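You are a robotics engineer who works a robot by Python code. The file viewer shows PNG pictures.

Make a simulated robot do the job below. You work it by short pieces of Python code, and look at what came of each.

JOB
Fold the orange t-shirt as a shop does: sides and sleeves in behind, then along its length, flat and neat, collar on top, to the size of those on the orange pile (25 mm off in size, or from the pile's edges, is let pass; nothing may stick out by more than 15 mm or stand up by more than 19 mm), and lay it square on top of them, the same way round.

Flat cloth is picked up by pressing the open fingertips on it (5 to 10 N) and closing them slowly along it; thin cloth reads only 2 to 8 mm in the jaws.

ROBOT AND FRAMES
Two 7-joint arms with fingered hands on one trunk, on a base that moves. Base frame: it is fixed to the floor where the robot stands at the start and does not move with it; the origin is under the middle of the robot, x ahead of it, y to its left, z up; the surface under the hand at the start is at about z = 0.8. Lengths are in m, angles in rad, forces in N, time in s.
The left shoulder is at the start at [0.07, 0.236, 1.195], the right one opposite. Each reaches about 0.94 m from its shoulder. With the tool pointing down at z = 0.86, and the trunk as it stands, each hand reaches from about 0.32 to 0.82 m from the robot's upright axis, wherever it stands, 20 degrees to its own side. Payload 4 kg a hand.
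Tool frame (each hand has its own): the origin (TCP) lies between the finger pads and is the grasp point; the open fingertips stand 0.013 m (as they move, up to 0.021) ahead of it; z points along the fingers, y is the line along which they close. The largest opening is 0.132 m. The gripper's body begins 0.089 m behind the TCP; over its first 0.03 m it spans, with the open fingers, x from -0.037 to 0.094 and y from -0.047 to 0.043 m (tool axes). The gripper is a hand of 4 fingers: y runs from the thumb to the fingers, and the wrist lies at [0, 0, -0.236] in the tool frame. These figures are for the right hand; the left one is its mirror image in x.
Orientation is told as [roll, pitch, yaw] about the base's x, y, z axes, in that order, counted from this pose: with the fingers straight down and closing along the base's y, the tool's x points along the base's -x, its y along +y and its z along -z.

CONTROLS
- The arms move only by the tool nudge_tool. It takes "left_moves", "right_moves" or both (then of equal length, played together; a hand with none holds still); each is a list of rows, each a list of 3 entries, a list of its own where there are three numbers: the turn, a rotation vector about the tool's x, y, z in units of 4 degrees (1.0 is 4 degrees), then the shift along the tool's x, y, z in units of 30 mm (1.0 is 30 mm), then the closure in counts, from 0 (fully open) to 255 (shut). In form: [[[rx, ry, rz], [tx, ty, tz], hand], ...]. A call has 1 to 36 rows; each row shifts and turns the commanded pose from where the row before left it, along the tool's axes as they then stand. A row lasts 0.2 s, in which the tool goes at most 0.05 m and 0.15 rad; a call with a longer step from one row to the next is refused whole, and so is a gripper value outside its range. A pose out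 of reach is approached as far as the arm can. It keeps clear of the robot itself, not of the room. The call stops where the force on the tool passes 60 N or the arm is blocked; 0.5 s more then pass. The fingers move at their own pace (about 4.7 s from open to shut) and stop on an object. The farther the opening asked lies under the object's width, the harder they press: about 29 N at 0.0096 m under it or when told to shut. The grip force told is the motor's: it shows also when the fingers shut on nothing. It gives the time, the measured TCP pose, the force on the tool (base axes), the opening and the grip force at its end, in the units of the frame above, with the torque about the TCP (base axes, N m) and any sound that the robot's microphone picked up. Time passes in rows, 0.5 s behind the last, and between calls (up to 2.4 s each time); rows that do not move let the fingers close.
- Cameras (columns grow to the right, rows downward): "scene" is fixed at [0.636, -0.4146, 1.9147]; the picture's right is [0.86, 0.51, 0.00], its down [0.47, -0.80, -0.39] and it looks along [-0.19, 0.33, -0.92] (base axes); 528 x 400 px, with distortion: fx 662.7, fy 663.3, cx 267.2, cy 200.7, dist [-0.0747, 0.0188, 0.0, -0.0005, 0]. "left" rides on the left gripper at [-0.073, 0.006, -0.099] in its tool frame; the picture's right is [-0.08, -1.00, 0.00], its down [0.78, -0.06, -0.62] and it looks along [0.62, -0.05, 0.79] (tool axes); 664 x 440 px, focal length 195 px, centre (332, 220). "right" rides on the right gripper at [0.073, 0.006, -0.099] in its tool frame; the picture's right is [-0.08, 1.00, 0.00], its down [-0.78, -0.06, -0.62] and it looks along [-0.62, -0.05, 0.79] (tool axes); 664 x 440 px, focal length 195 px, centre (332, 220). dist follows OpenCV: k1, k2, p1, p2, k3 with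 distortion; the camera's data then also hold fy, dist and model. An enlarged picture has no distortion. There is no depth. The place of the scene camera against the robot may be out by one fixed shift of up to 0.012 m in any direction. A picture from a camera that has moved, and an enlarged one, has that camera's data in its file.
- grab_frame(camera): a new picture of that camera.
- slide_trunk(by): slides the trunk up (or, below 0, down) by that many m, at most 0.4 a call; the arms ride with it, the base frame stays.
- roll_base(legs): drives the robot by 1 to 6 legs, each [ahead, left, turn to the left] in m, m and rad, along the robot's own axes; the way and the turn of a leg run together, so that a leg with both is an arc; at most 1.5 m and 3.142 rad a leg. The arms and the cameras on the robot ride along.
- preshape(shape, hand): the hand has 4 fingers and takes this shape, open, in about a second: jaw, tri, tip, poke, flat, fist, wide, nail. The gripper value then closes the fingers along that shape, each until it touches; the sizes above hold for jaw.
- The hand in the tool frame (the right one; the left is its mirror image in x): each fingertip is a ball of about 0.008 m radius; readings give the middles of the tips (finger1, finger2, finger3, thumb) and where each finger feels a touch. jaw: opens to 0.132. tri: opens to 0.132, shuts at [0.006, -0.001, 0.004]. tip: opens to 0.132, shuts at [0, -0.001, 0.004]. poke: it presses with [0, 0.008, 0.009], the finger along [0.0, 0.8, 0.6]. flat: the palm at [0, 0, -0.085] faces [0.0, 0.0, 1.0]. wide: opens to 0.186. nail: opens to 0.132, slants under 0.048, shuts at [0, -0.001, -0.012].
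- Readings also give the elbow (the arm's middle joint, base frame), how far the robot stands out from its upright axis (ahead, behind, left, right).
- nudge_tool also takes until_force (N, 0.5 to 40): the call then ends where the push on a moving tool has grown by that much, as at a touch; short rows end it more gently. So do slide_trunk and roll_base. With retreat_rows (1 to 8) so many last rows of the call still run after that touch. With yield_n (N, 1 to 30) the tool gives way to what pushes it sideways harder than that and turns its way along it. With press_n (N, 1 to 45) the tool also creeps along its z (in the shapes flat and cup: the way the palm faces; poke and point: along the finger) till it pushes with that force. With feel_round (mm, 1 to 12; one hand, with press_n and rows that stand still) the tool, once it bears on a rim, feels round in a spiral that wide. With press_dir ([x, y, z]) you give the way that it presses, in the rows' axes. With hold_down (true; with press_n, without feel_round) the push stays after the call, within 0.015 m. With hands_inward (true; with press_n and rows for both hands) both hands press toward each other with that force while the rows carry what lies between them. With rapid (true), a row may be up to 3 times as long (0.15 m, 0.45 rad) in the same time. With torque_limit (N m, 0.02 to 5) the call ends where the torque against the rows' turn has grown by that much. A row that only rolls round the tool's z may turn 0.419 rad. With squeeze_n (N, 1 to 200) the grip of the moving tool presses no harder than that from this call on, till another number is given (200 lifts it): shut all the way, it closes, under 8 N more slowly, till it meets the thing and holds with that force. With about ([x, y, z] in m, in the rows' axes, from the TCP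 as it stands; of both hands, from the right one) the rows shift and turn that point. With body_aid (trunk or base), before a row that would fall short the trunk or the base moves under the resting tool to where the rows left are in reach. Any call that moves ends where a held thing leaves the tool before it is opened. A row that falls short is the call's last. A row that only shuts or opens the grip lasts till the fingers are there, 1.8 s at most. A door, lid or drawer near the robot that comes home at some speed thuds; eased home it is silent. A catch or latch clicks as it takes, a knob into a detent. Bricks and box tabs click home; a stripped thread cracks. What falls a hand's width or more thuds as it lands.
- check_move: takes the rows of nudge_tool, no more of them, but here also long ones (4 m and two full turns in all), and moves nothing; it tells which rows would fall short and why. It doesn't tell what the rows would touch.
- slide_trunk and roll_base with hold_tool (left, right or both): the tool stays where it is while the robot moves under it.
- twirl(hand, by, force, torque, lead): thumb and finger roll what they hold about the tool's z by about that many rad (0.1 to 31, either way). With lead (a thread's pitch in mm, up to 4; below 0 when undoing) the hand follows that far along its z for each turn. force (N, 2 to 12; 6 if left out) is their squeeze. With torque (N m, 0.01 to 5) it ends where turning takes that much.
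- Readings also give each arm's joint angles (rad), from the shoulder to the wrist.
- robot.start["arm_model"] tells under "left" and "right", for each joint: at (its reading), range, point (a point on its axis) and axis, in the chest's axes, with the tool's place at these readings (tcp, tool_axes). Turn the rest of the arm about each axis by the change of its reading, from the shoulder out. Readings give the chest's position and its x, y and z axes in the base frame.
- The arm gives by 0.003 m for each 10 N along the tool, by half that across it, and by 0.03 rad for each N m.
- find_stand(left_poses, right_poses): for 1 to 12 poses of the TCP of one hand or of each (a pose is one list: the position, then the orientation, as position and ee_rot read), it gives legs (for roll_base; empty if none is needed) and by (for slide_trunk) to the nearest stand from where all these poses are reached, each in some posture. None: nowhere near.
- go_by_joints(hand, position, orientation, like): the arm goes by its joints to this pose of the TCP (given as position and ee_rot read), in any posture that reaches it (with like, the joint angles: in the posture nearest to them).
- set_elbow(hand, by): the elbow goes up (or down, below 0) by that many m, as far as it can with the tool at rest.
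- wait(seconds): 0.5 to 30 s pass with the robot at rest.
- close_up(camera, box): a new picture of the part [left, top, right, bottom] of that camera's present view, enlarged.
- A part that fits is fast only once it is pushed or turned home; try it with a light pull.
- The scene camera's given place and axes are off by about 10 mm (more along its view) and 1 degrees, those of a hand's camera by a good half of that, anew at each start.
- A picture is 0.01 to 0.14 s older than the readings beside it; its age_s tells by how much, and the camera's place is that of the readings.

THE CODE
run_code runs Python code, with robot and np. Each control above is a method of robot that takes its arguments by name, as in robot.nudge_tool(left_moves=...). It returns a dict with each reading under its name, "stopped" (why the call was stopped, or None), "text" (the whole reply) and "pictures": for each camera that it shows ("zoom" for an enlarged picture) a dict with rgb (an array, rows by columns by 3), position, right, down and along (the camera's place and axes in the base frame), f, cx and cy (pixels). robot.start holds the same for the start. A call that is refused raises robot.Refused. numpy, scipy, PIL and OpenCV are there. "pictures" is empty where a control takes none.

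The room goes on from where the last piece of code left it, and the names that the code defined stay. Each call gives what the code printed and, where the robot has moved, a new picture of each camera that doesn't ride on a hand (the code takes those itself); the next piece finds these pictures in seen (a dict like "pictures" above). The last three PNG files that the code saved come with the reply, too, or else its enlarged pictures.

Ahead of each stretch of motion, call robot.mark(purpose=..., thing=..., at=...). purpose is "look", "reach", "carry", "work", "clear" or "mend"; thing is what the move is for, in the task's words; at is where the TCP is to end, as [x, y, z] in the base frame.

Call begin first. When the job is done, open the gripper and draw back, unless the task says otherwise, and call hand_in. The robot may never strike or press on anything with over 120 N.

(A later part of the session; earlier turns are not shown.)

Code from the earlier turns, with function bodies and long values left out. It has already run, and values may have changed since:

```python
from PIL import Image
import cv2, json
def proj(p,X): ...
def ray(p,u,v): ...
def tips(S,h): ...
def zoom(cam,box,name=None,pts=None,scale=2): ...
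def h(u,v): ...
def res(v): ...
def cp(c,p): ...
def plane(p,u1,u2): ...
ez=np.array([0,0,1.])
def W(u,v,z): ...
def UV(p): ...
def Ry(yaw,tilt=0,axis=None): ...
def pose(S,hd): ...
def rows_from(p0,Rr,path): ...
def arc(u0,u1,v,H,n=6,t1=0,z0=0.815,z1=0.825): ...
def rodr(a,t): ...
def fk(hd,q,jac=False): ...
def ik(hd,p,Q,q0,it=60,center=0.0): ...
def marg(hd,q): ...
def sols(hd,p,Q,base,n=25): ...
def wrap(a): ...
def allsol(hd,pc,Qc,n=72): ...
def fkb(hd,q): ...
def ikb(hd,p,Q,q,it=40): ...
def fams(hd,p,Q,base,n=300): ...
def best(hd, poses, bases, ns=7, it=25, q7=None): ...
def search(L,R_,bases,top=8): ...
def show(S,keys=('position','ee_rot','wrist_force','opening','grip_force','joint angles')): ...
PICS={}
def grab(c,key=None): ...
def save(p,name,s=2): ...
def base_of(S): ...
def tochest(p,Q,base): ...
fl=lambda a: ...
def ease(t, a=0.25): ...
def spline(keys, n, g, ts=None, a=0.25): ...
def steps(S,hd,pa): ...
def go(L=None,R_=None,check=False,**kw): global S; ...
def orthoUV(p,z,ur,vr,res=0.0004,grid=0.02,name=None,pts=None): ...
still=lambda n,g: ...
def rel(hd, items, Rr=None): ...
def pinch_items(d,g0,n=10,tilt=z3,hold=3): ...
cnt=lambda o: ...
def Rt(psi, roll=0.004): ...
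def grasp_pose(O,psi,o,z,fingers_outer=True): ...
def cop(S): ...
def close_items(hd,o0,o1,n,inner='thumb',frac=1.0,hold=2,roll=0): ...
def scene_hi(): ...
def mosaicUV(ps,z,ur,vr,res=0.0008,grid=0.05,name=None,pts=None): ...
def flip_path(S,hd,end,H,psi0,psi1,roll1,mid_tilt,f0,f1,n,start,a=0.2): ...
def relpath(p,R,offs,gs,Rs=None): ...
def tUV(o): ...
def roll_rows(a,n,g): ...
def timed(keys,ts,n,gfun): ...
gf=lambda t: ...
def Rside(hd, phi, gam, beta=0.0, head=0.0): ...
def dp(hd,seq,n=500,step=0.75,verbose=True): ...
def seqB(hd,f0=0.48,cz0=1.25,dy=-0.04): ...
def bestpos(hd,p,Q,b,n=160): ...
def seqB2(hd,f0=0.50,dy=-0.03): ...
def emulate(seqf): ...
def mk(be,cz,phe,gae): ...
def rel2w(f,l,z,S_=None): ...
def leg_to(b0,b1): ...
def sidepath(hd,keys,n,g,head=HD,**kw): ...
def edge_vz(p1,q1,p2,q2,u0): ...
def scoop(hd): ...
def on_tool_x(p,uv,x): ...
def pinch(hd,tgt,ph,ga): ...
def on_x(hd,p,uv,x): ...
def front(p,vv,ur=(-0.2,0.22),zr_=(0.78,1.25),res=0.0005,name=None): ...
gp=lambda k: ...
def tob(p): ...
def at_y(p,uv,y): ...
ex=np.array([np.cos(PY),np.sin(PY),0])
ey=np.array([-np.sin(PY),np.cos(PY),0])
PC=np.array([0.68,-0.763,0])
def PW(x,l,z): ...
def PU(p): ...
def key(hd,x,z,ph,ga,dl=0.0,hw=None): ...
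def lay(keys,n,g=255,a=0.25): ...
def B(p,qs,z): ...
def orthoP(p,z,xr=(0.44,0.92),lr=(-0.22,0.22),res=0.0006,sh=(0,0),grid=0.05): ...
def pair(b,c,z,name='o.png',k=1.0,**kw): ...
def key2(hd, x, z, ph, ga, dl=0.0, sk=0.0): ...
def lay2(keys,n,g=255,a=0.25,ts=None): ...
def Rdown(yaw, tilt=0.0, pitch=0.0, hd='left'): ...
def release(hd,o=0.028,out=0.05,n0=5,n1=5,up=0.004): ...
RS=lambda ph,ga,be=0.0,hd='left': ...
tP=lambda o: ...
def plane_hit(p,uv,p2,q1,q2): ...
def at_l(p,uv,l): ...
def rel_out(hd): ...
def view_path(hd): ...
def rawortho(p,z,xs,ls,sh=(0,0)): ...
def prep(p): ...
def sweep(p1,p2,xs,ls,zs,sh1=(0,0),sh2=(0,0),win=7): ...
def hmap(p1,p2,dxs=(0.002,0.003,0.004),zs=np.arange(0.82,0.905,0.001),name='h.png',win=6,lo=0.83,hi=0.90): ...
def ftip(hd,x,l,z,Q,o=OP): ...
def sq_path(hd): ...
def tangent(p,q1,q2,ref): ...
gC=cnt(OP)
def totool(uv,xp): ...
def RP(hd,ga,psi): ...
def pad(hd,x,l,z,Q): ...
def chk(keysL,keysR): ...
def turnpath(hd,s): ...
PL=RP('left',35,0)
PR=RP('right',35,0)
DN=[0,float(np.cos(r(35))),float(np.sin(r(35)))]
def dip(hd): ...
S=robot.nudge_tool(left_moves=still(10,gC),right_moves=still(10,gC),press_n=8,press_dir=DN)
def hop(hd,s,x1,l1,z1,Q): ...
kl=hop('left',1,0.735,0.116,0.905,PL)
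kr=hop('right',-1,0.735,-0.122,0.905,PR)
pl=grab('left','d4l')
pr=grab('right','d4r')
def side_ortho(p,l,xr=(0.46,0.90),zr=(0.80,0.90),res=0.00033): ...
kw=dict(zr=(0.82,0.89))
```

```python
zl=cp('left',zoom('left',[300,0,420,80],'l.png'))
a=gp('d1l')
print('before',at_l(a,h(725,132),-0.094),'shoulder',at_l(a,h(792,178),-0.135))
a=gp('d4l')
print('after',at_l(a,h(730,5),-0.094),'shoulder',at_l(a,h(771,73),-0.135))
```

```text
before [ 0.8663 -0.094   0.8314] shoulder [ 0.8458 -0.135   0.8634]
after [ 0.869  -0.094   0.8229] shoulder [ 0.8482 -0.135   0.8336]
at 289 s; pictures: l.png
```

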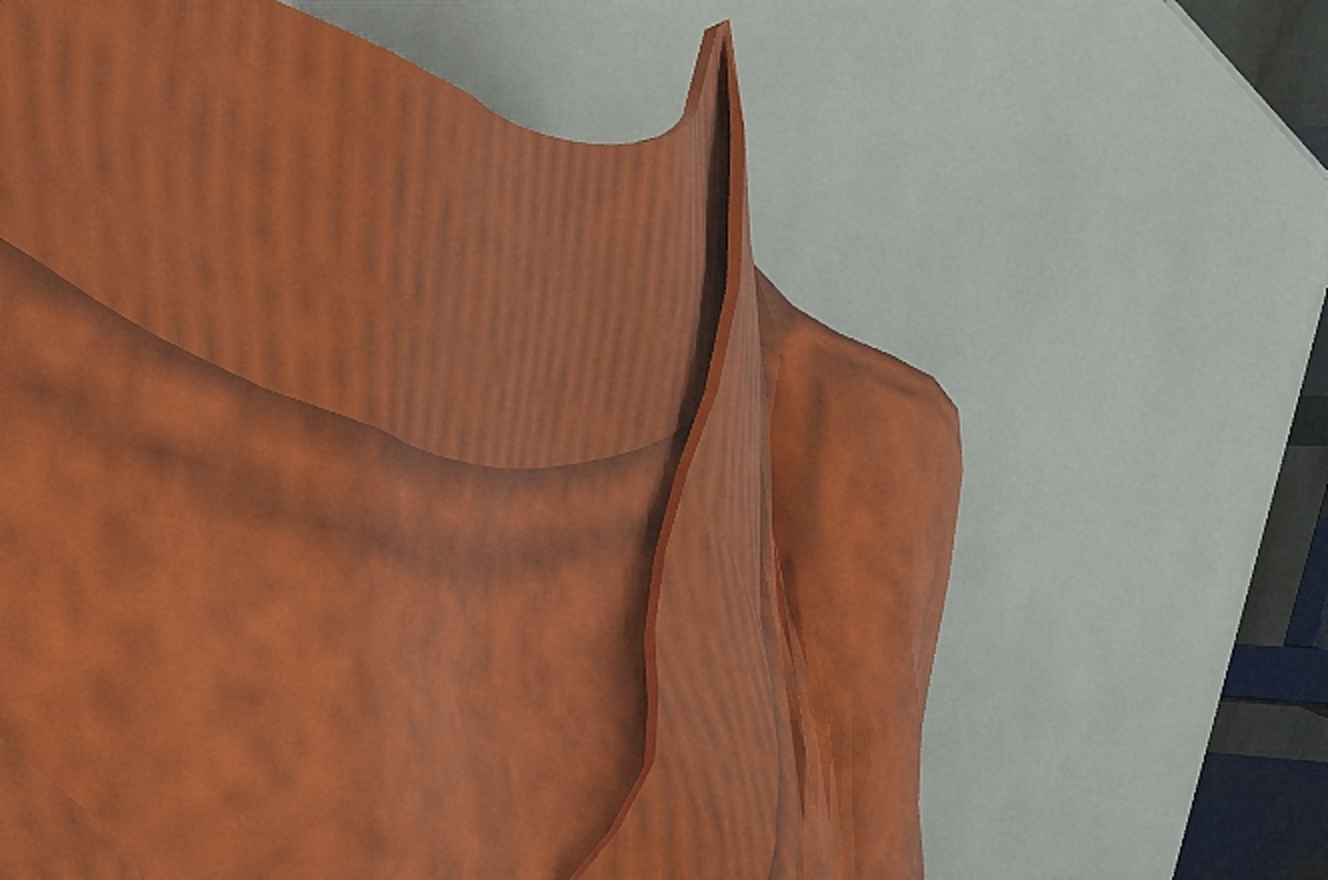

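```python
F0={hd:np.array(S[hd+'_wrist_force']) for hd in('left','right')}
kl=[pose(S,'left'),pad('left',0.66,0.110,0.918,PL),pad('left',0.575,0.105,0.908,PL),pad('left',0.562,0.105,0.864,PL)]
kr=[pose(S,'right'),pad('right',0.66,-0.112,0.912,PR),pad('right',0.575,-0.105,0.900,PR),pad('right',0.562,-0.105,0.860,PR)]
robot.mark(purpose='reach',thing='orange t-shirt',at=fl(kr[-1][0]))
L=timed(kl,[0,0.28,0.58,1],12,lambda t:gC); Rr=timed(kr,[0,0.28,0.58,1],12,lambda t:gC)
go(L,Rr)
def dF(): print('dip',dip('left'),dip('right'),'dF',[np.round(np.array(S[hd+'_wrist_force'])-F0[hd],1) for hd in('left','right')])
dF(); print(S.get('left_elbow'),S.get('right_elbow'))
pl=grab('left','d5l'); pr=grab('right','d5r'); save(pl,'l.png'); save(pr,'r.png')
```

```text
t 292.0 stopped None base [0.1778, -0.7648, 0.012] chest [0.1838, -0.7613, 1.3448]
  left uv [ 0.0234 -0.6857  0.8819] {'position': [0.5598, -0.6861, 0.8819], 'ee_rot': [-0.958, 0.005, 0.012], 'wrist_force': [0.0, 0.1, 0.4], 'opening': 0.0116, 'grip_force': 0.0, 'joint angles': [1.257, 0.972, -2.152, 1.944, -0.127, 0.243, -2.367]}
  right uv [ 0.0302 -0.841   0.8795] {'position': [0.5621, -0.8415, 0.8795], 'ee_rot': [-0.96, -0.002, -3.122], 'wrist_force': [1.3, 1.0, 1.4], 'opening': 0.0104, 'grip_force': 0.0, 'joint angles': [1.29, 0.983, -2.201, 1.929, -0.108, 0.284, -2.381]}
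  extra {"left joints allow a turn about the tool's z of": [0.698, -5.585], "right joints allow a turn about the tool's z of": [5.585, -0.698]}
dip [0.5607 0.1061 0.8634] [ 0.5612 -0.1046  0.861 ] dF [array([-0.1,  0.2,  0.5]), array([0. , 0.3, 0.8])]
[0.446, -0.251, 1.2622] [0.455, -1.2691, 1.2679]
at 292 s; pictures: scene, l.png, r.png
```

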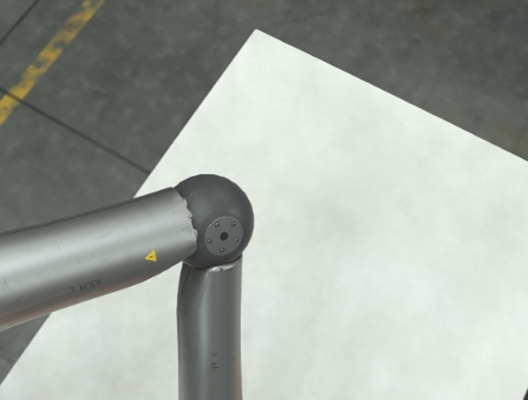

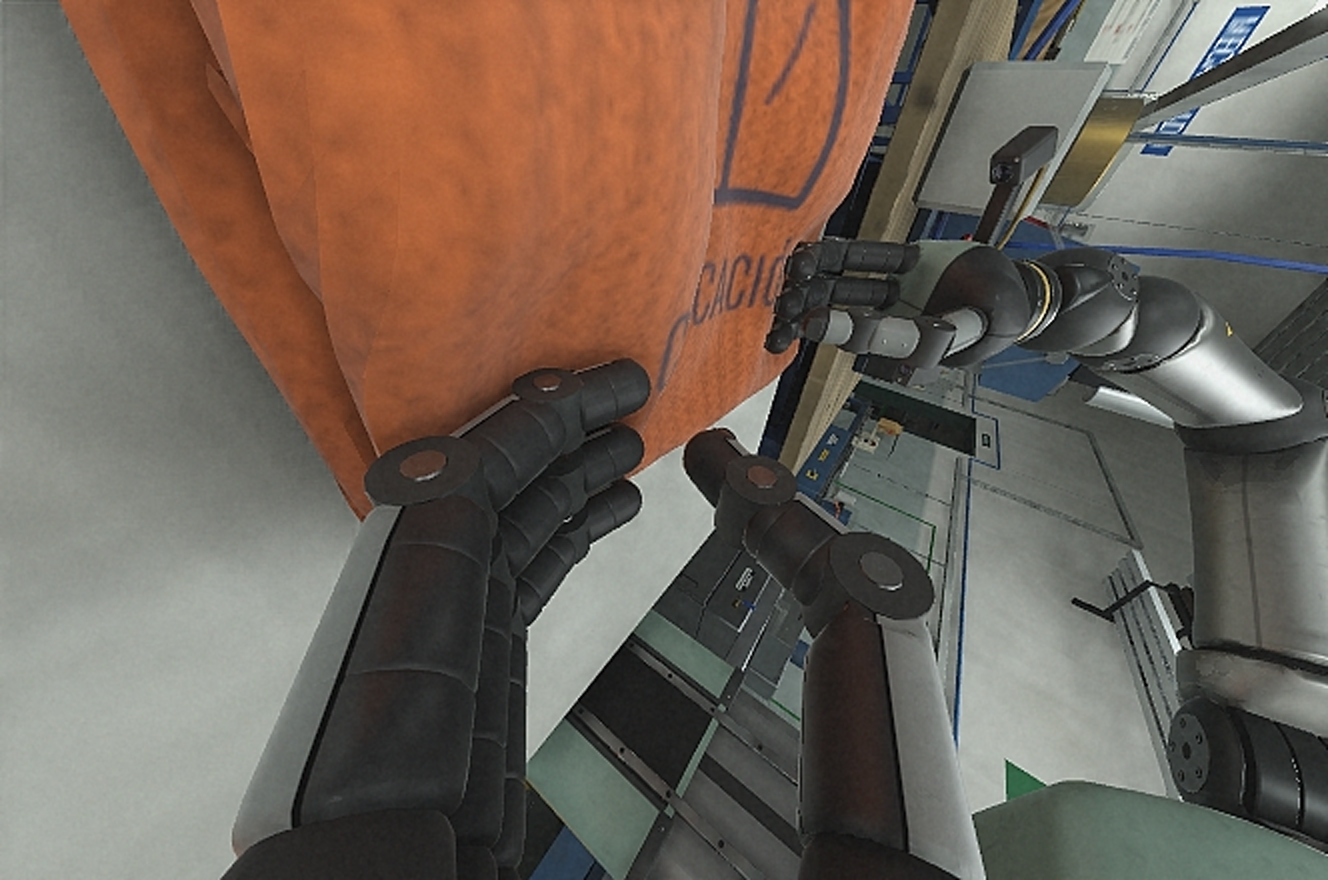

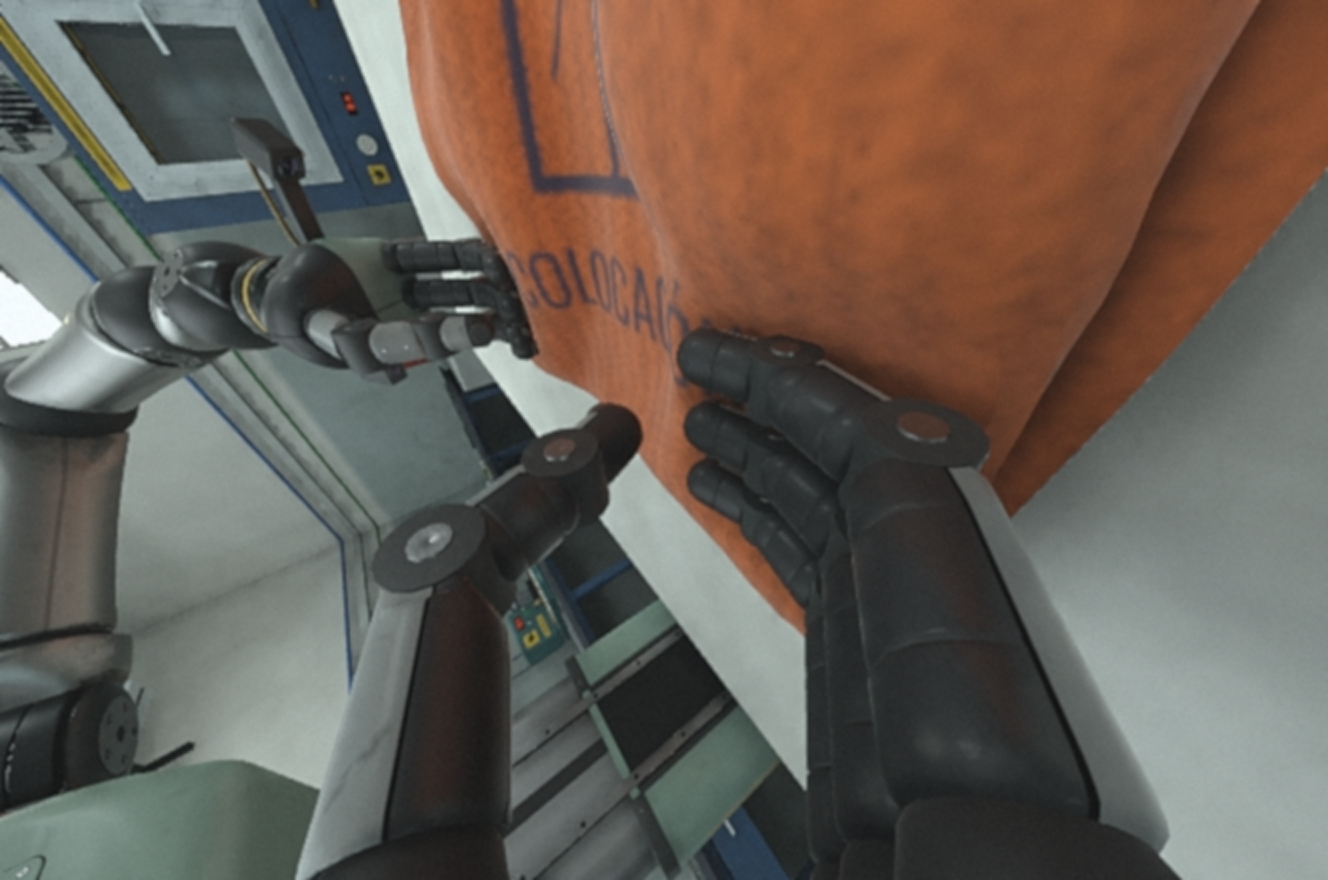

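```python
def zs_():
    return dict(l=cp('left',zoom('left',[20,0,250,200])),l2=cp('left',zoom('left',[300,0,470,230])),r=cp('right',zoom('right',[470,0,664,260])),r2=cp('right',zoom('right',[190,0,400,200])))
Z5=zs_()
dl,dr_=dip('left'),dip('right')
kl=[pose(S,'left'),pad('left',dl[0]-0.008,dl[1],dl[2]-0.002,PL)]; kr=[pose(S,'right'),pad('right',dr_[0]-0.008,dr_[1],dr_[2],PR)]
robot.mark(purpose='work',thing='orange t-shirt',at=fl(kr[-1][0]))
go(spline(kl,4,gC),spline(kr,4,gC)); dF()
Z6=zs_()
pl=grab('left','d6l'); pr=grab('right','d6r')
def flowx(a,b,z,xr,lr,res=0.0004):
    A=orthoP(a,z,xr=xr,lr=lr,res=res,grid=10); Bm=orthoP(b,z,xr=xr,lr=lr,res=res,grid=10); return A,Bm
ims=[]
for k,z,lr in(('l',0.838,(0.10,0.17)),('l',0.87,(0.08,0.15)),('l2',0.843,(-0.06,0.04)),('r',0.865,(-0.15,-0.09)),('r',0.845,(-0.17,-0.11))):
    A,Bm=flowx(Z5[k],Z6[k],z,(0.54,0.70),lr,0.0003); ims.append(np.vstack([A,Bm]))
Image.fromarray(np.hstack(ims)).save('o.png')
```

```text
t 293.5 stopped None base [0.1778, -0.7648, 0.012] chest [0.1835, -0.7615, 1.344]
  left uv [ 0.0161 -0.6868  0.8805] {'position': [0.5525, -0.687, 0.8805], 'ee_rot': [-0.962, -0.005, 0.012], 'wrist_force': [0.4, 0.2, 0.3], 'opening': 0.0116, 'grip_force': 0.0, 'joint angles': [1.246, 0.983, -2.157, 1.963, -0.115, 0.225, -2.388]}
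  right uv [ 0.0226 -0.842   0.8791] {'position': [0.5545, -0.8423, 0.8791], 'ee_rot': [-0.96, -0.002, -3.131], 'wrist_force': [1.5, 0.7, 1.2], 'opening': 0.0107, 'grip_force': 0.1, 'joint angles': [1.237, 1.014, -2.14, 1.951, -0.141, 0.262, -2.405]}
  extra {"left joints allow a turn about the tool's z of": [0.698, -5.585], "right joints allow a turn about the tool's z of": [5.585, -0.698]}
dip [0.5536 0.1052 0.8619] [ 0.5534 -0.1053  0.8606] dF [array([0.3, 0.3, 0.4]), array([0.2, 0. , 0.6])]
at 294 s; pictures: scene, o.png
```

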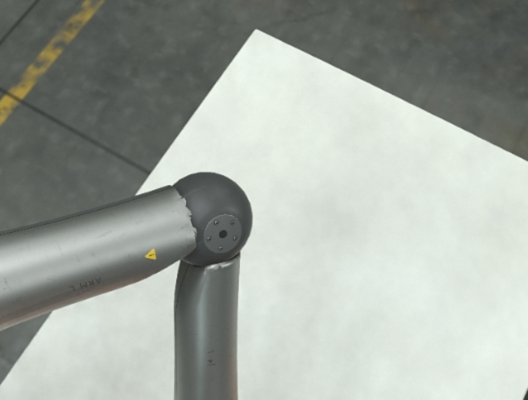

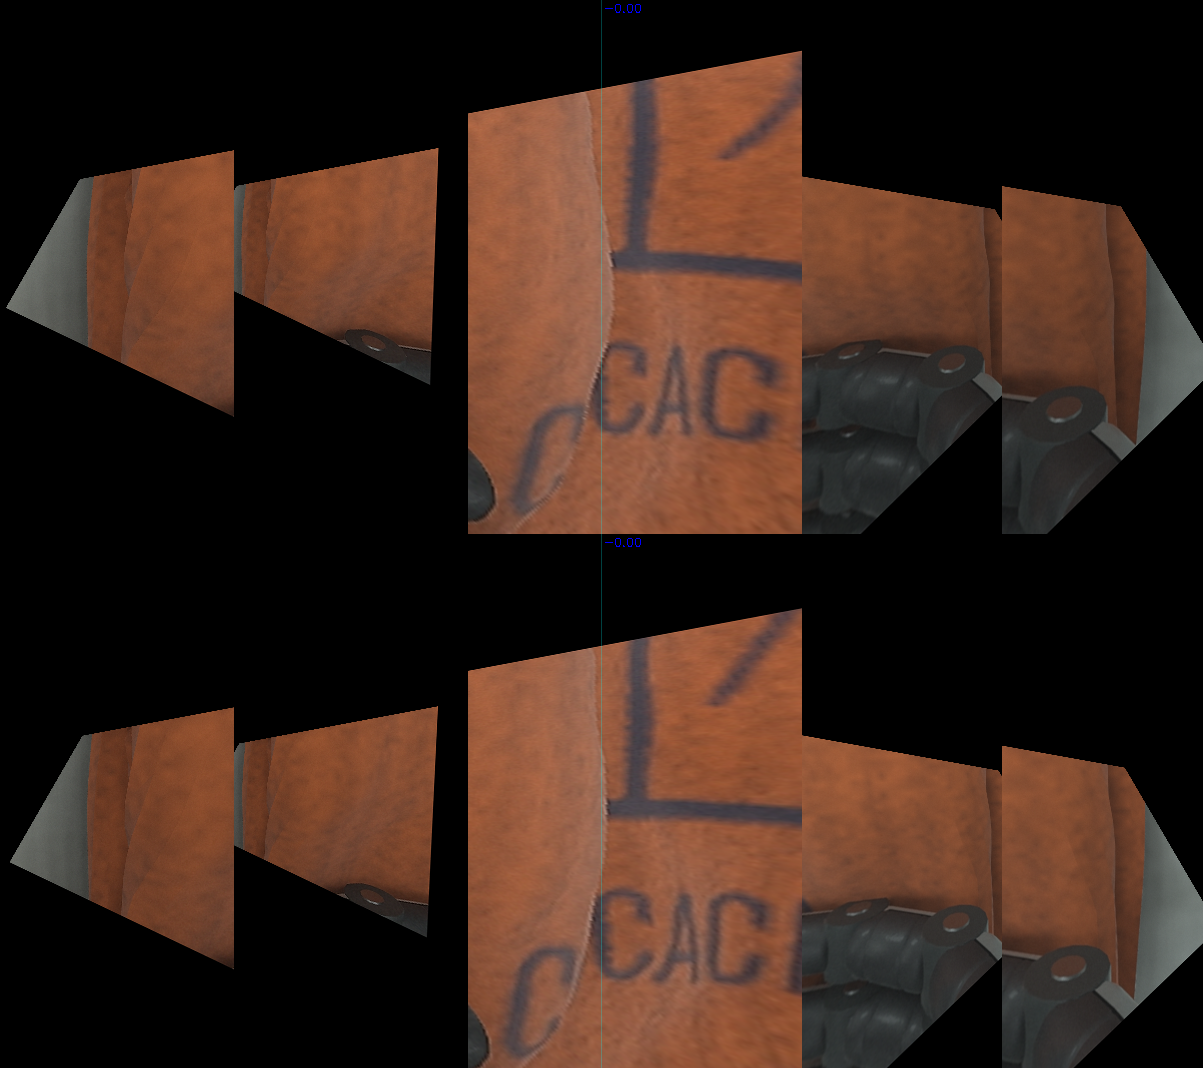

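```python
def hp(im):
    g=np.log(im[...,0].astype(np.float32)+im[...,1]+10); return cv2.GaussianBlur(g,(0,0),1.2)-cv2.GaussianBlur(g,(0,0),9)
def mv(a,b,x,l,z,wx=0.012,wl=0.004,m=0.014,ml=0.004,res=0.0002):
    def O(p,xr,lr):
        xx=np.arange(xr[1],xr[0],-res); ll=np.arange(lr[1],lr[0],-res); L_,X_=np.meshgrid(ll,xx)
        uv,_=proj(p,PC+(X_[...,None]-0.68)*ex+L_[...,None]*ey+z*ez)
        return hp(cv2.remap(np.ascontiguousarray(p['rgb']),uv[...,0].astype(np.float32),uv[...,1].astype(np.float32),cv2.INTER_CUBIC,borderMode=cv2.BORDER_REPLICATE))
    T=O(a,(x-wx,x+wx),(l-wl,l+wl)); I=O(b,(x-wx-m,x+wx+m),(l-wl-ml,l+wl+ml))
    T=T-T.mean(0,keepdims=True); I=I-I.mean(0,keepdims=True)
    C=cv2.matchTemplate(I,T,cv2.TM_CCOEFF_NORMED); i,j=np.unravel_index(C.argmax(),C.shape)
    return (round((m-i*res)*1000,1),round((ml-j*res)*1000,1),round(float(C.max()),2))
def rep(Za,Zb):
    print('pile L',mv(Za['l'],Zb['l'],0.622,0.139,0.835,wl=0.003))
    print('top L edge',mv(Za['l'],Zb['l'],0.625,0.126,0.866,wl=0.004),'top L',mv(Za['l'],Zb['l'],0.628,0.108,0.872,wl=0.008))
    print('logo',mv(Za['l2'],Zb['l2'],0.63,-0.025,0.843,wx=0.015,wl=0.015),mv(Za['r2'],Zb['r2'],0.63,0.0,0.843,wx=0.015,wl=0.015))
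    print('top R',mv(Za['r'],Zb['r'],0.618,-0.128,0.865,wl=0.006),'lower R',mv(Za['r'],Zb['r'],0.615,-0.149,0.845,wl=0.003))
rep(Z5,Z6)
Image.fromarray(np.vstack([np.hstack([Z5['l']['rgb'],Z5['r']['rgb']]),np.hstack([Z6['l']['rgb'],Z6['r']['rgb']])])).save('o.png')
```

```text
pile L (np.float64(-1.4), np.float64(0.2), 0.85)
top L edge (np.float64(-4.8), np.float64(0.2), 0.82) top L (np.float64(-4.8), np.float64(1.6), 0.68)
logo (np.float64(-4.0), np.float64(0.0), 0.94) (np.float64(-3.4), np.float64(-0.4), 0.61)
top R (np.float64(-1.6), np.float64(-0.4), 0.77) lower R (np.float64(-1.6), np.float64(0.6), 0.79)
at 294 s; pictures: o.png
```

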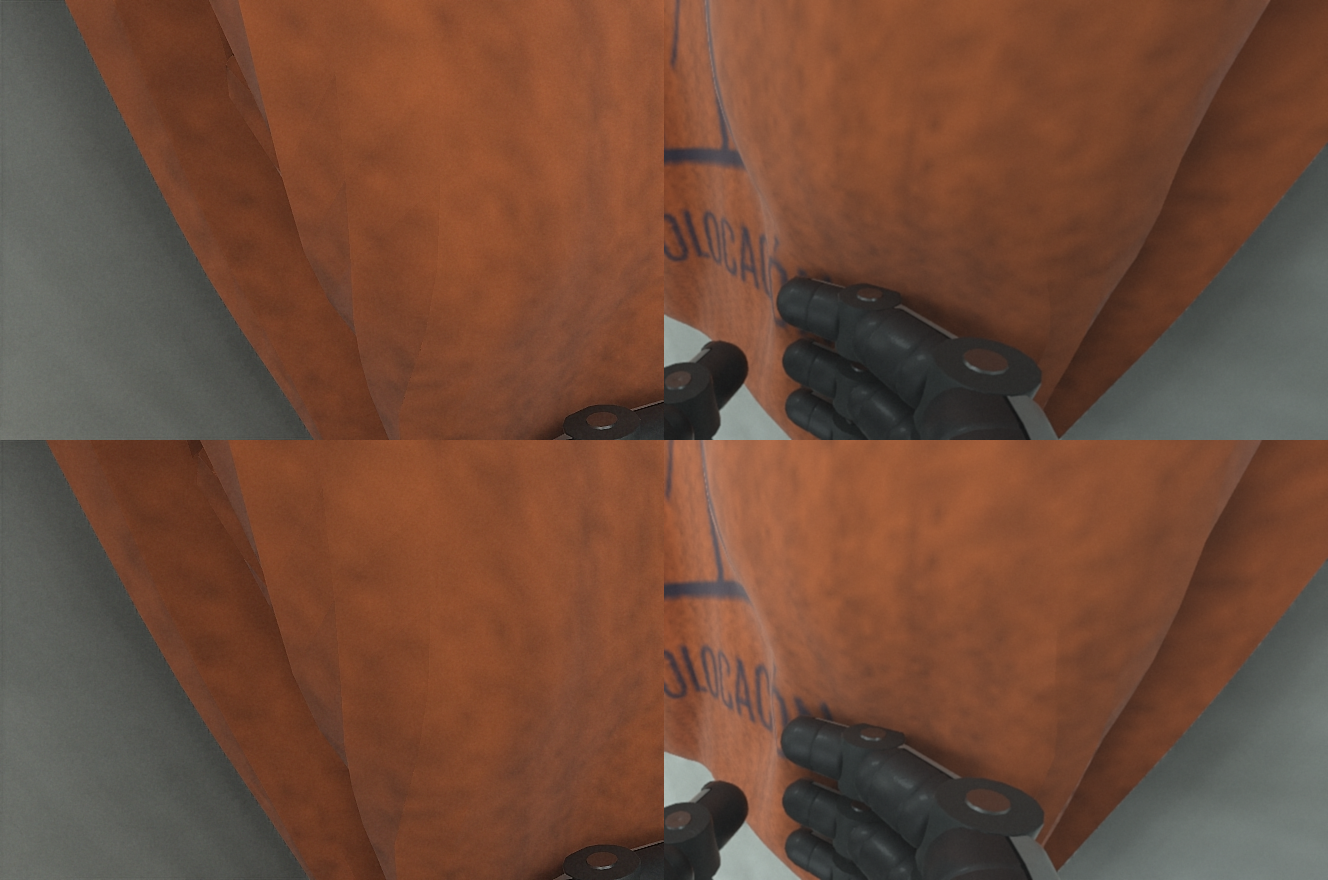

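```python
O2=0.036; g2=cnt(O2)
GL=RP('left',30,0); GR=RP('right',30,0)
def tipc(hd): return np.round([PU(t) for t in tips(S,hd)],4)
ks={}
for hd,s,Q,Qe,le in(('left',1,PL,GL,0.153),('right',-1,PR,GR,-0.153)):
    d=dip(hd)
    ks[hd]=[pose(S,hd),pad(hd,d[0]+0.002,d[1]+s*0.004,0.892,Q),ftip(hd,0.590,le-s*0.012,0.896,Qe,0.024),ftip(hd,0.606,le,0.868,Qe,O2)]
gf=lambda t:int(round(gC+(g2-gC)*np.clip((t-0.3)/0.5,0,1)))
L=timed(ks['left'],[0,0.28,0.64,1],11,gf); Rr=timed(ks['right'],[0,0.28,0.64,1],11,gf)
robot.mark(purpose='reach',thing='orange t-shirt',at=fl(Rr[-1][0]))
go(L,Rr)
print(tipc('left'),tipc('right'))
pl=grab('left','d7l'); pr=grab('right','d7r'); save(pl,'l.png'); save(pr,'r.png')
```

```text
t 296.4 stopped None base [0.1778, -0.7648, 0.012] chest [0.184, -0.7615, 1.3442]
  left uv [ 0.0654 -0.6178  0.8925] {'position': [0.6038, -0.6194, 0.8925], 'ee_rot': [-1.046, -0.004, 0.014], 'wrist_force': [0.0, 0.4, -0.2], 'opening': 0.0348, 'grip_force': 0.0, 'joint angles': [1.283, 1.052, -2.145, 1.773, -0.117, 0.545, -2.403]}
  right uv [ 0.0779 -0.9057  0.8936] {'position': [0.6079, -0.9076, 0.8936], 'ee_rot': [-1.044, 0.002, -3.128], 'wrist_force': [1.0, 1.0, 0.5], 'opening': 0.0345, 'grip_force': 0.2, 'joint angles': [1.26, 1.079, -2.098, 1.756, -0.168, 0.579, -2.435]}
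  extra {"left joints allow a turn about the tool's z of": [0.698, -5.76], "right joints allow a turn about the tool's z of": [5.76, -0.698]}
[[0.6295 0.1528 0.8682]
 [0.6064 0.1518 0.8668]
 [0.5827 0.1539 0.8673]
 [0.6049 0.1265 0.9144]] [[ 0.629  -0.1516  0.8686]
 [ 0.6061 -0.1531  0.8684]
 [ 0.5826 -0.1519  0.8679]
 [ 0.6062 -0.1267  0.9156]]
at 296 s; pictures: scene, l.png, r.png
```

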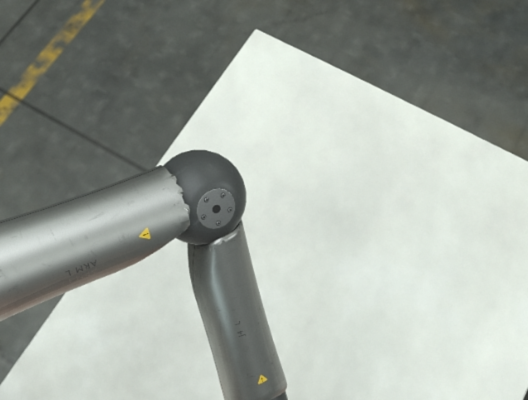

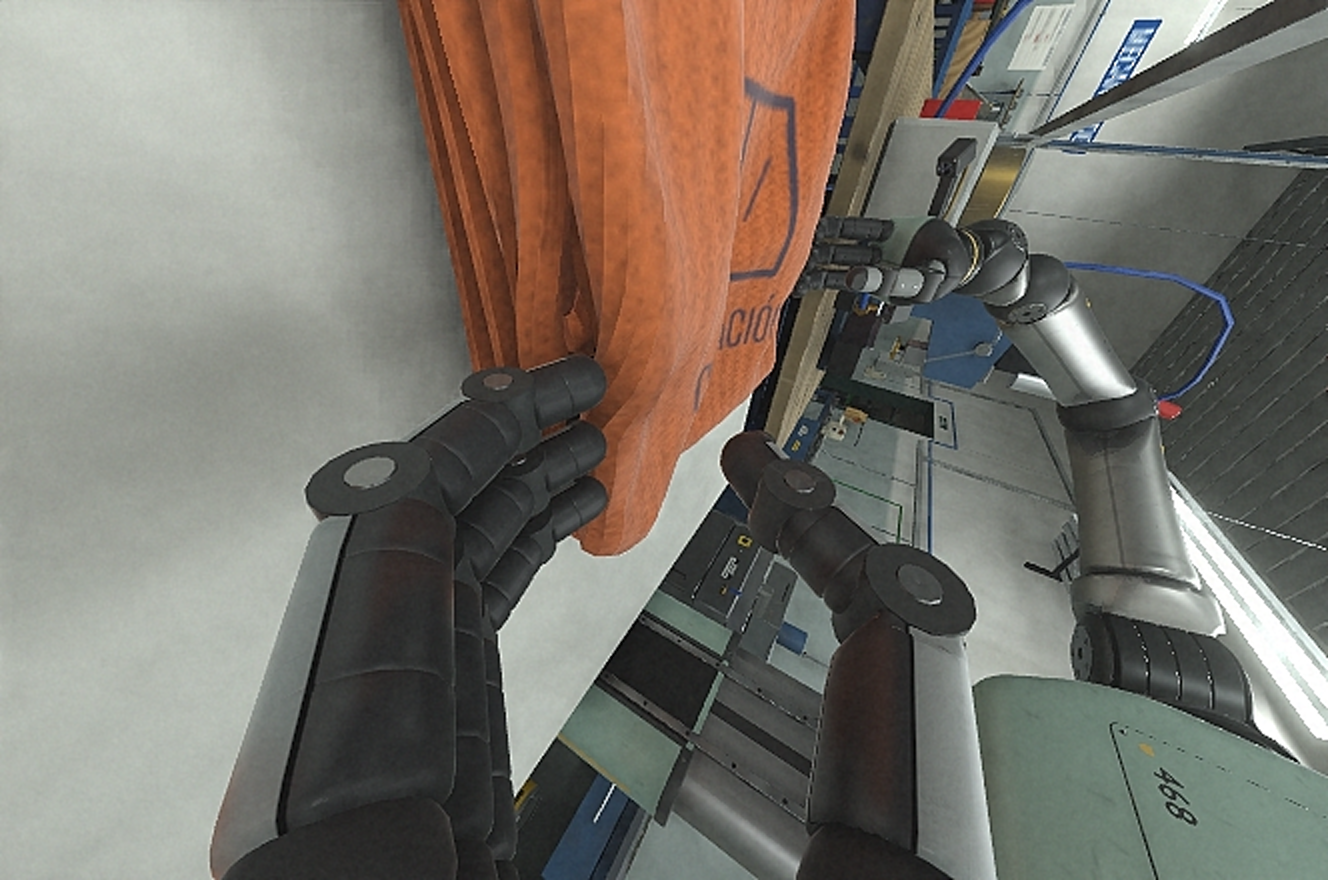

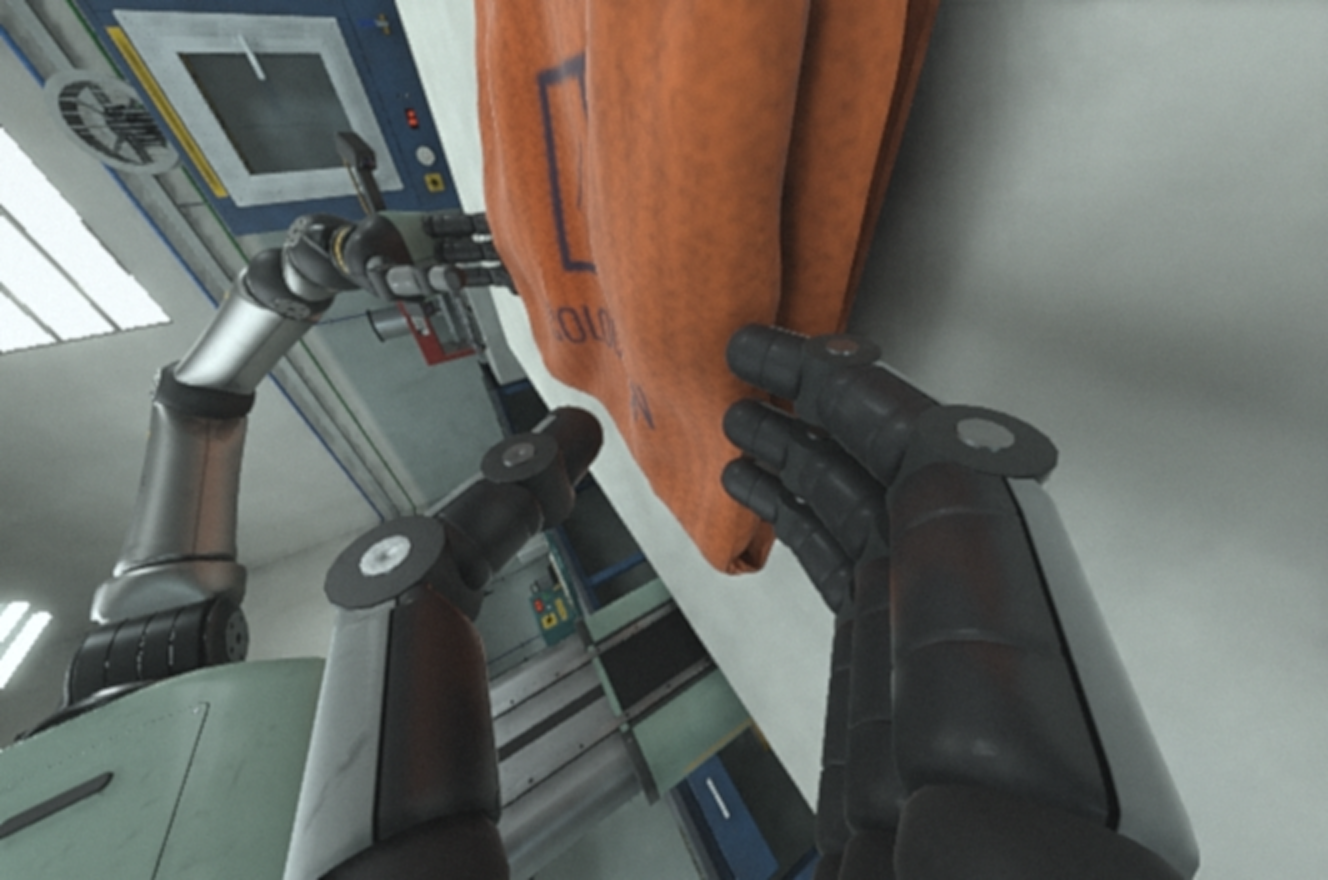

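```python
zl=cp('left',zoom('left',[200,110,400,300],'l.png')); zr=cp('right',zoom('right',[290,100,490,300],'r.png'))
PICS['d7zl']=zl; PICS['d7zr']=zr
# section lines: silhouettes seen from above (d5/d6) and from the side (d7)
def cross(pa,ua,pb,ub):
    o=[]
    for p,u in((pa,ua),(pb,ub)):
        c=PU(p['position']); d=ray(p,*h(*u)); d=np.array([d@ex,d@ey,d[2]]); o.append((c,d))
    A=np.array([[o[0][1][1],-o[1][1][1]],[o[0][1][2],-o[1][1][2]]]); t=np.linalg.solve(A,(o[1][0]-o[0][0])[1:])
    return np.round(o[0][0]+t[0]*o[0][1],4),round(float((o[1][0]+t[1]*o[1][1])[0]),3)
a=gp('d5r'); b=gp('d7r')
print('top R edge',cross(a,(1140,235),b,(780,320)))
print('lower R edge',cross(a,(1290,215),b,(842,320)))
for z in(0.845,0.855,0.865): print(z,B(a,[(1140,235),(1290,215)],z),B(b,[(780,320),(842,320),(775,380)],z))
a=gp('d5l'); b=gp('d7l')
for z in(0.835,0.845,0.855,0.865): print(z,B(a,[(322,300),(270,220),(355,400),(210,270)],z),B(b,[(595,330),(588,290),(517,300),(570,320)],z))
```

```text
top R edge (array([ 0.6196, -0.1442,  0.853 ]), 0.631)
lower R edge (array([ 0.62  , -0.1531,  0.8371]), 0.63)
0.845 [(0.618, -0.143), (0.621, -0.153)] [(0.627, -0.136), (0.634, -0.159), (0.605, -0.137)]
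0.855 [(0.62, -0.144), (0.623, -0.153)] [(0.633, -0.146), (0.639, -0.166), (0.613, -0.147)]
0.865 [(0.622, -0.146), (0.625, -0.154)] [(0.638, -0.156), (0.644, -0.174), (0.621, -0.157)]
0.835 [(0.611, 0.131), (0.625, 0.132), (0.59, 0.133), (0.618, 0.143)] [(0.62, 0.105), (0.637, 0.108), (0.642, 0.142), (0.629, 0.119)]
0.845 [(0.614, 0.133), (0.626, 0.135), (0.595, 0.135), (0.621, 0.144)] [(0.627, 0.117), (0.642, 0.119), (0.646, 0.15), (0.635, 0.13)]
0.855 [(0.617, 0.136), (0.628, 0.137), (0.6, 0.138), (0.623, 0.145)] [(0.634, 0.129), (0.647, 0.131), (0.651, 0.159), (0.64, 0.14)]
0.865 [(0.62, 0.138), (0.63, 0.14), (0.606, 0.14), (0.626, 0.147)] [(0.64, 0.141), (0.652, 0.143), (0.655, 0.167), (0.646, 0.151)]
at 296 s; pictures: l.png, r.png
```

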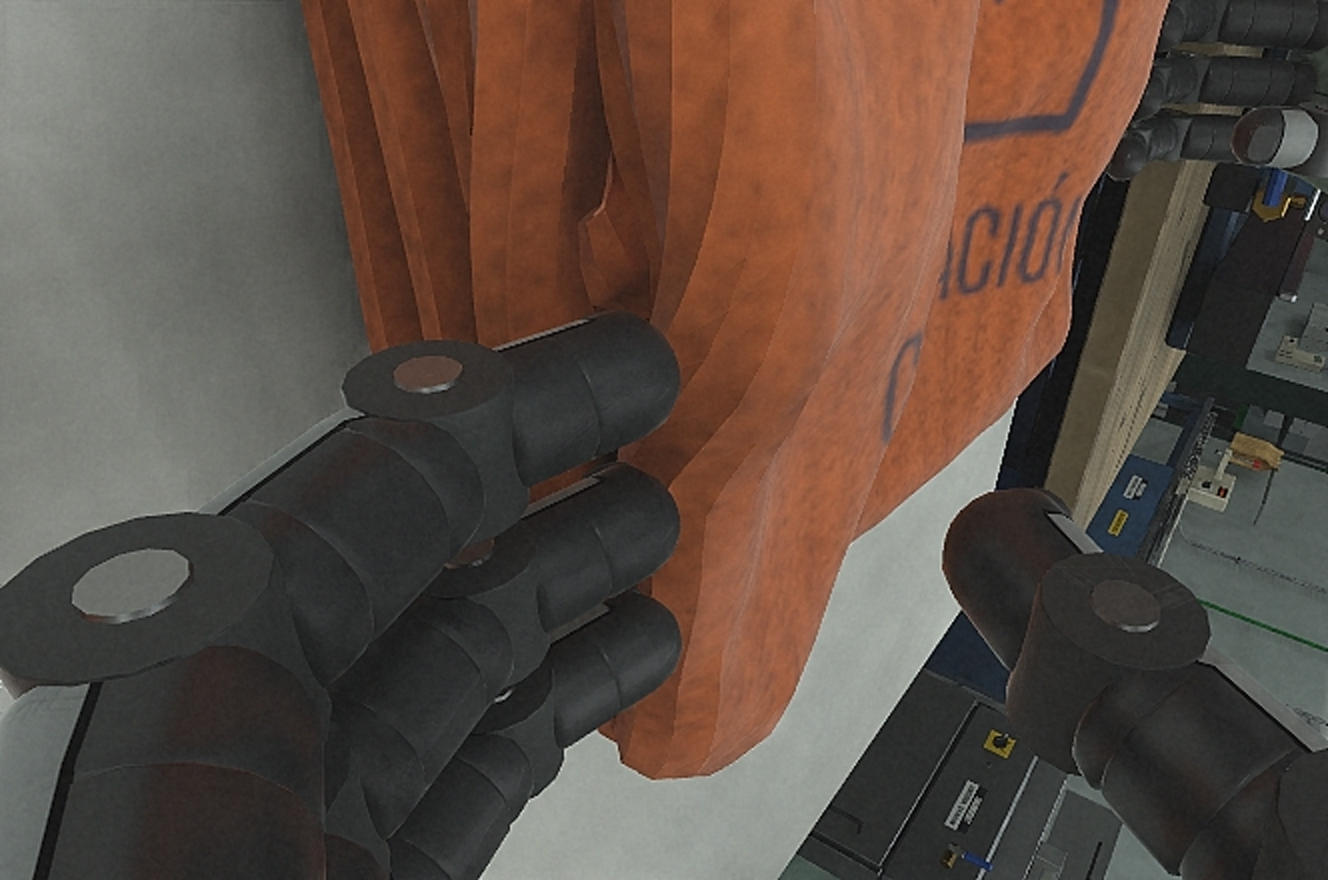

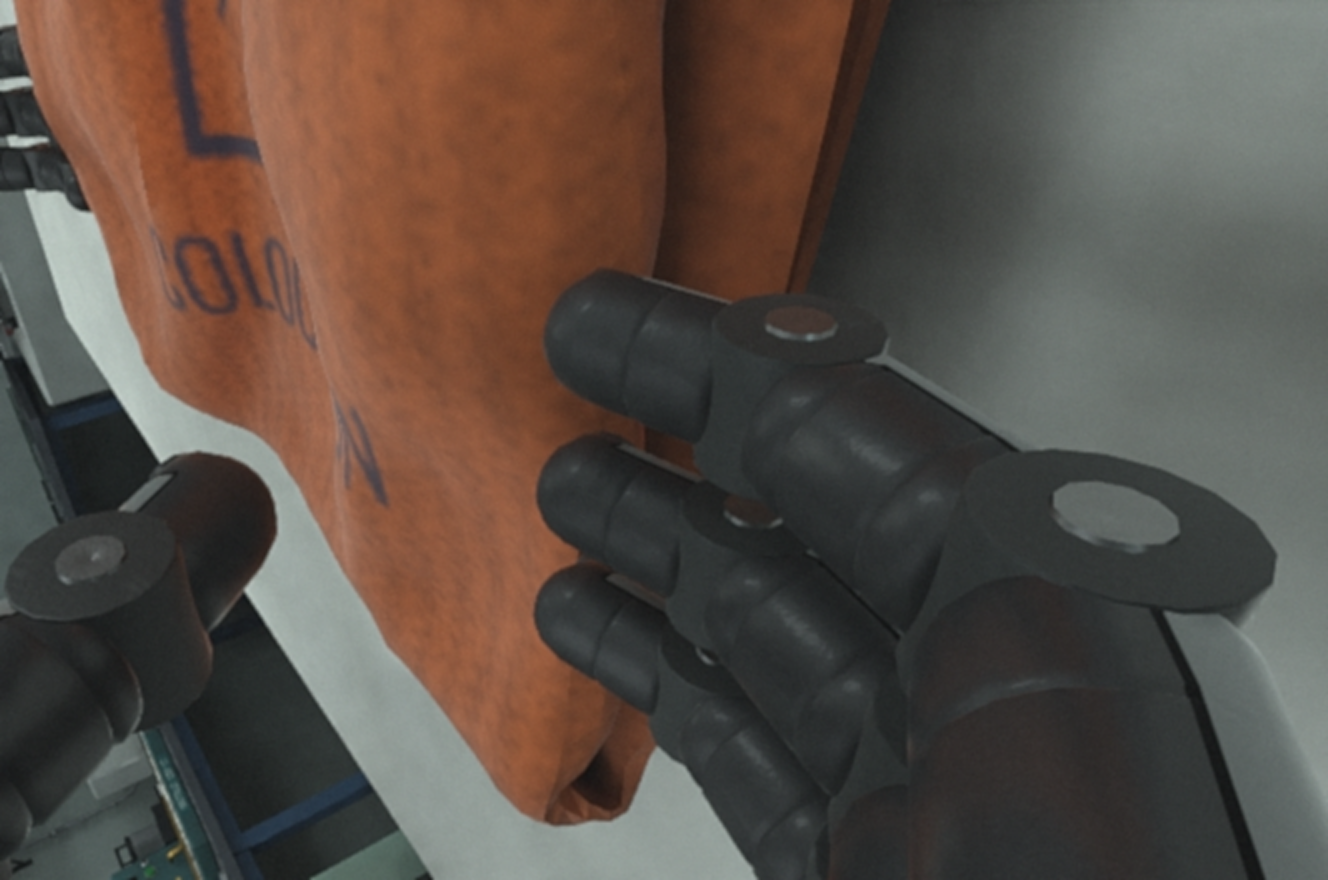

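```python
kl=[pose(S,'left'),ftip('left',0.601,0.152,0.850,GL,O2),ftip('left',0.599,0.142,0.8455,GL,O2),ftip('left',0.599,0.124,0.8455,GL,O2)]
kr=[pose(S,'right'),ftip('right',0.603,-0.155,0.853,GR,O2),ftip('right',0.602,-0.147,0.8475,GR,O2),ftip('right',0.602,-0.130,0.8465,GR,O2)]
L=timed(kl,[0,0.33,0.56,1],9,lambda t:g2); Rr=timed(kr,[0,0.33,0.56,1],9,lambda t:g2)
robot.mark(purpose='reach',thing='orange t-shirt',at=fl(Rr[-1][0]))
go(L,Rr)
print(tipc('left'),tipc('right'))
zl=cp('left',zoom('left',[200,90,420,290],'l.png')); zr=cp('right',zoom('right',[270,80,490,280],'r.png'))
```

```text
t 298.6 stopped None base [0.1778, -0.7648, 0.012] chest [0.1836, -0.7617, 1.3443]
  left uv [ 0.0605 -0.6473  0.8711] {'position': [0.598, -0.6488, 0.8711], 'ee_rot': [-1.049, 0.005, 0.015], 'wrist_force': [-0.1, 0.6, -0.1], 'opening': 0.0348, 'grip_force': 0.1, 'joint angles': [1.21, 0.977, -2.122, 1.747, -0.073, 0.492, -2.389]}
  right uv [ 0.0721 -0.8841  0.8717] {'position': [0.6028, -0.8858, 0.8717], 'ee_rot': [-1.053, -0.003, -3.127], 'wrist_force': [1.4, 0.2, 0.8], 'opening': 0.0348, 'grip_force': 0.1, 'joint angles': [1.215, 1.007, -2.119, 1.723, -0.096, 0.548, -2.416]}
  extra {"left joints allow a turn about the tool's z of": [0.698, -5.76], "right joints allow a turn about the tool's z of": [5.76, -0.698]}
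[[0.6231 0.1234 0.8466]
 [0.5999 0.1224 0.8454]
 [0.5762 0.1245 0.8461]
 [0.5989 0.0972 0.893 ]] [[ 0.624  -0.1295  0.8465]
 [ 0.6011 -0.131   0.8464]
 [ 0.5776 -0.1298  0.846 ]
 [ 0.6014 -0.105   0.8938]]
at 301 s; pictures: scene, l.png, r.png
```

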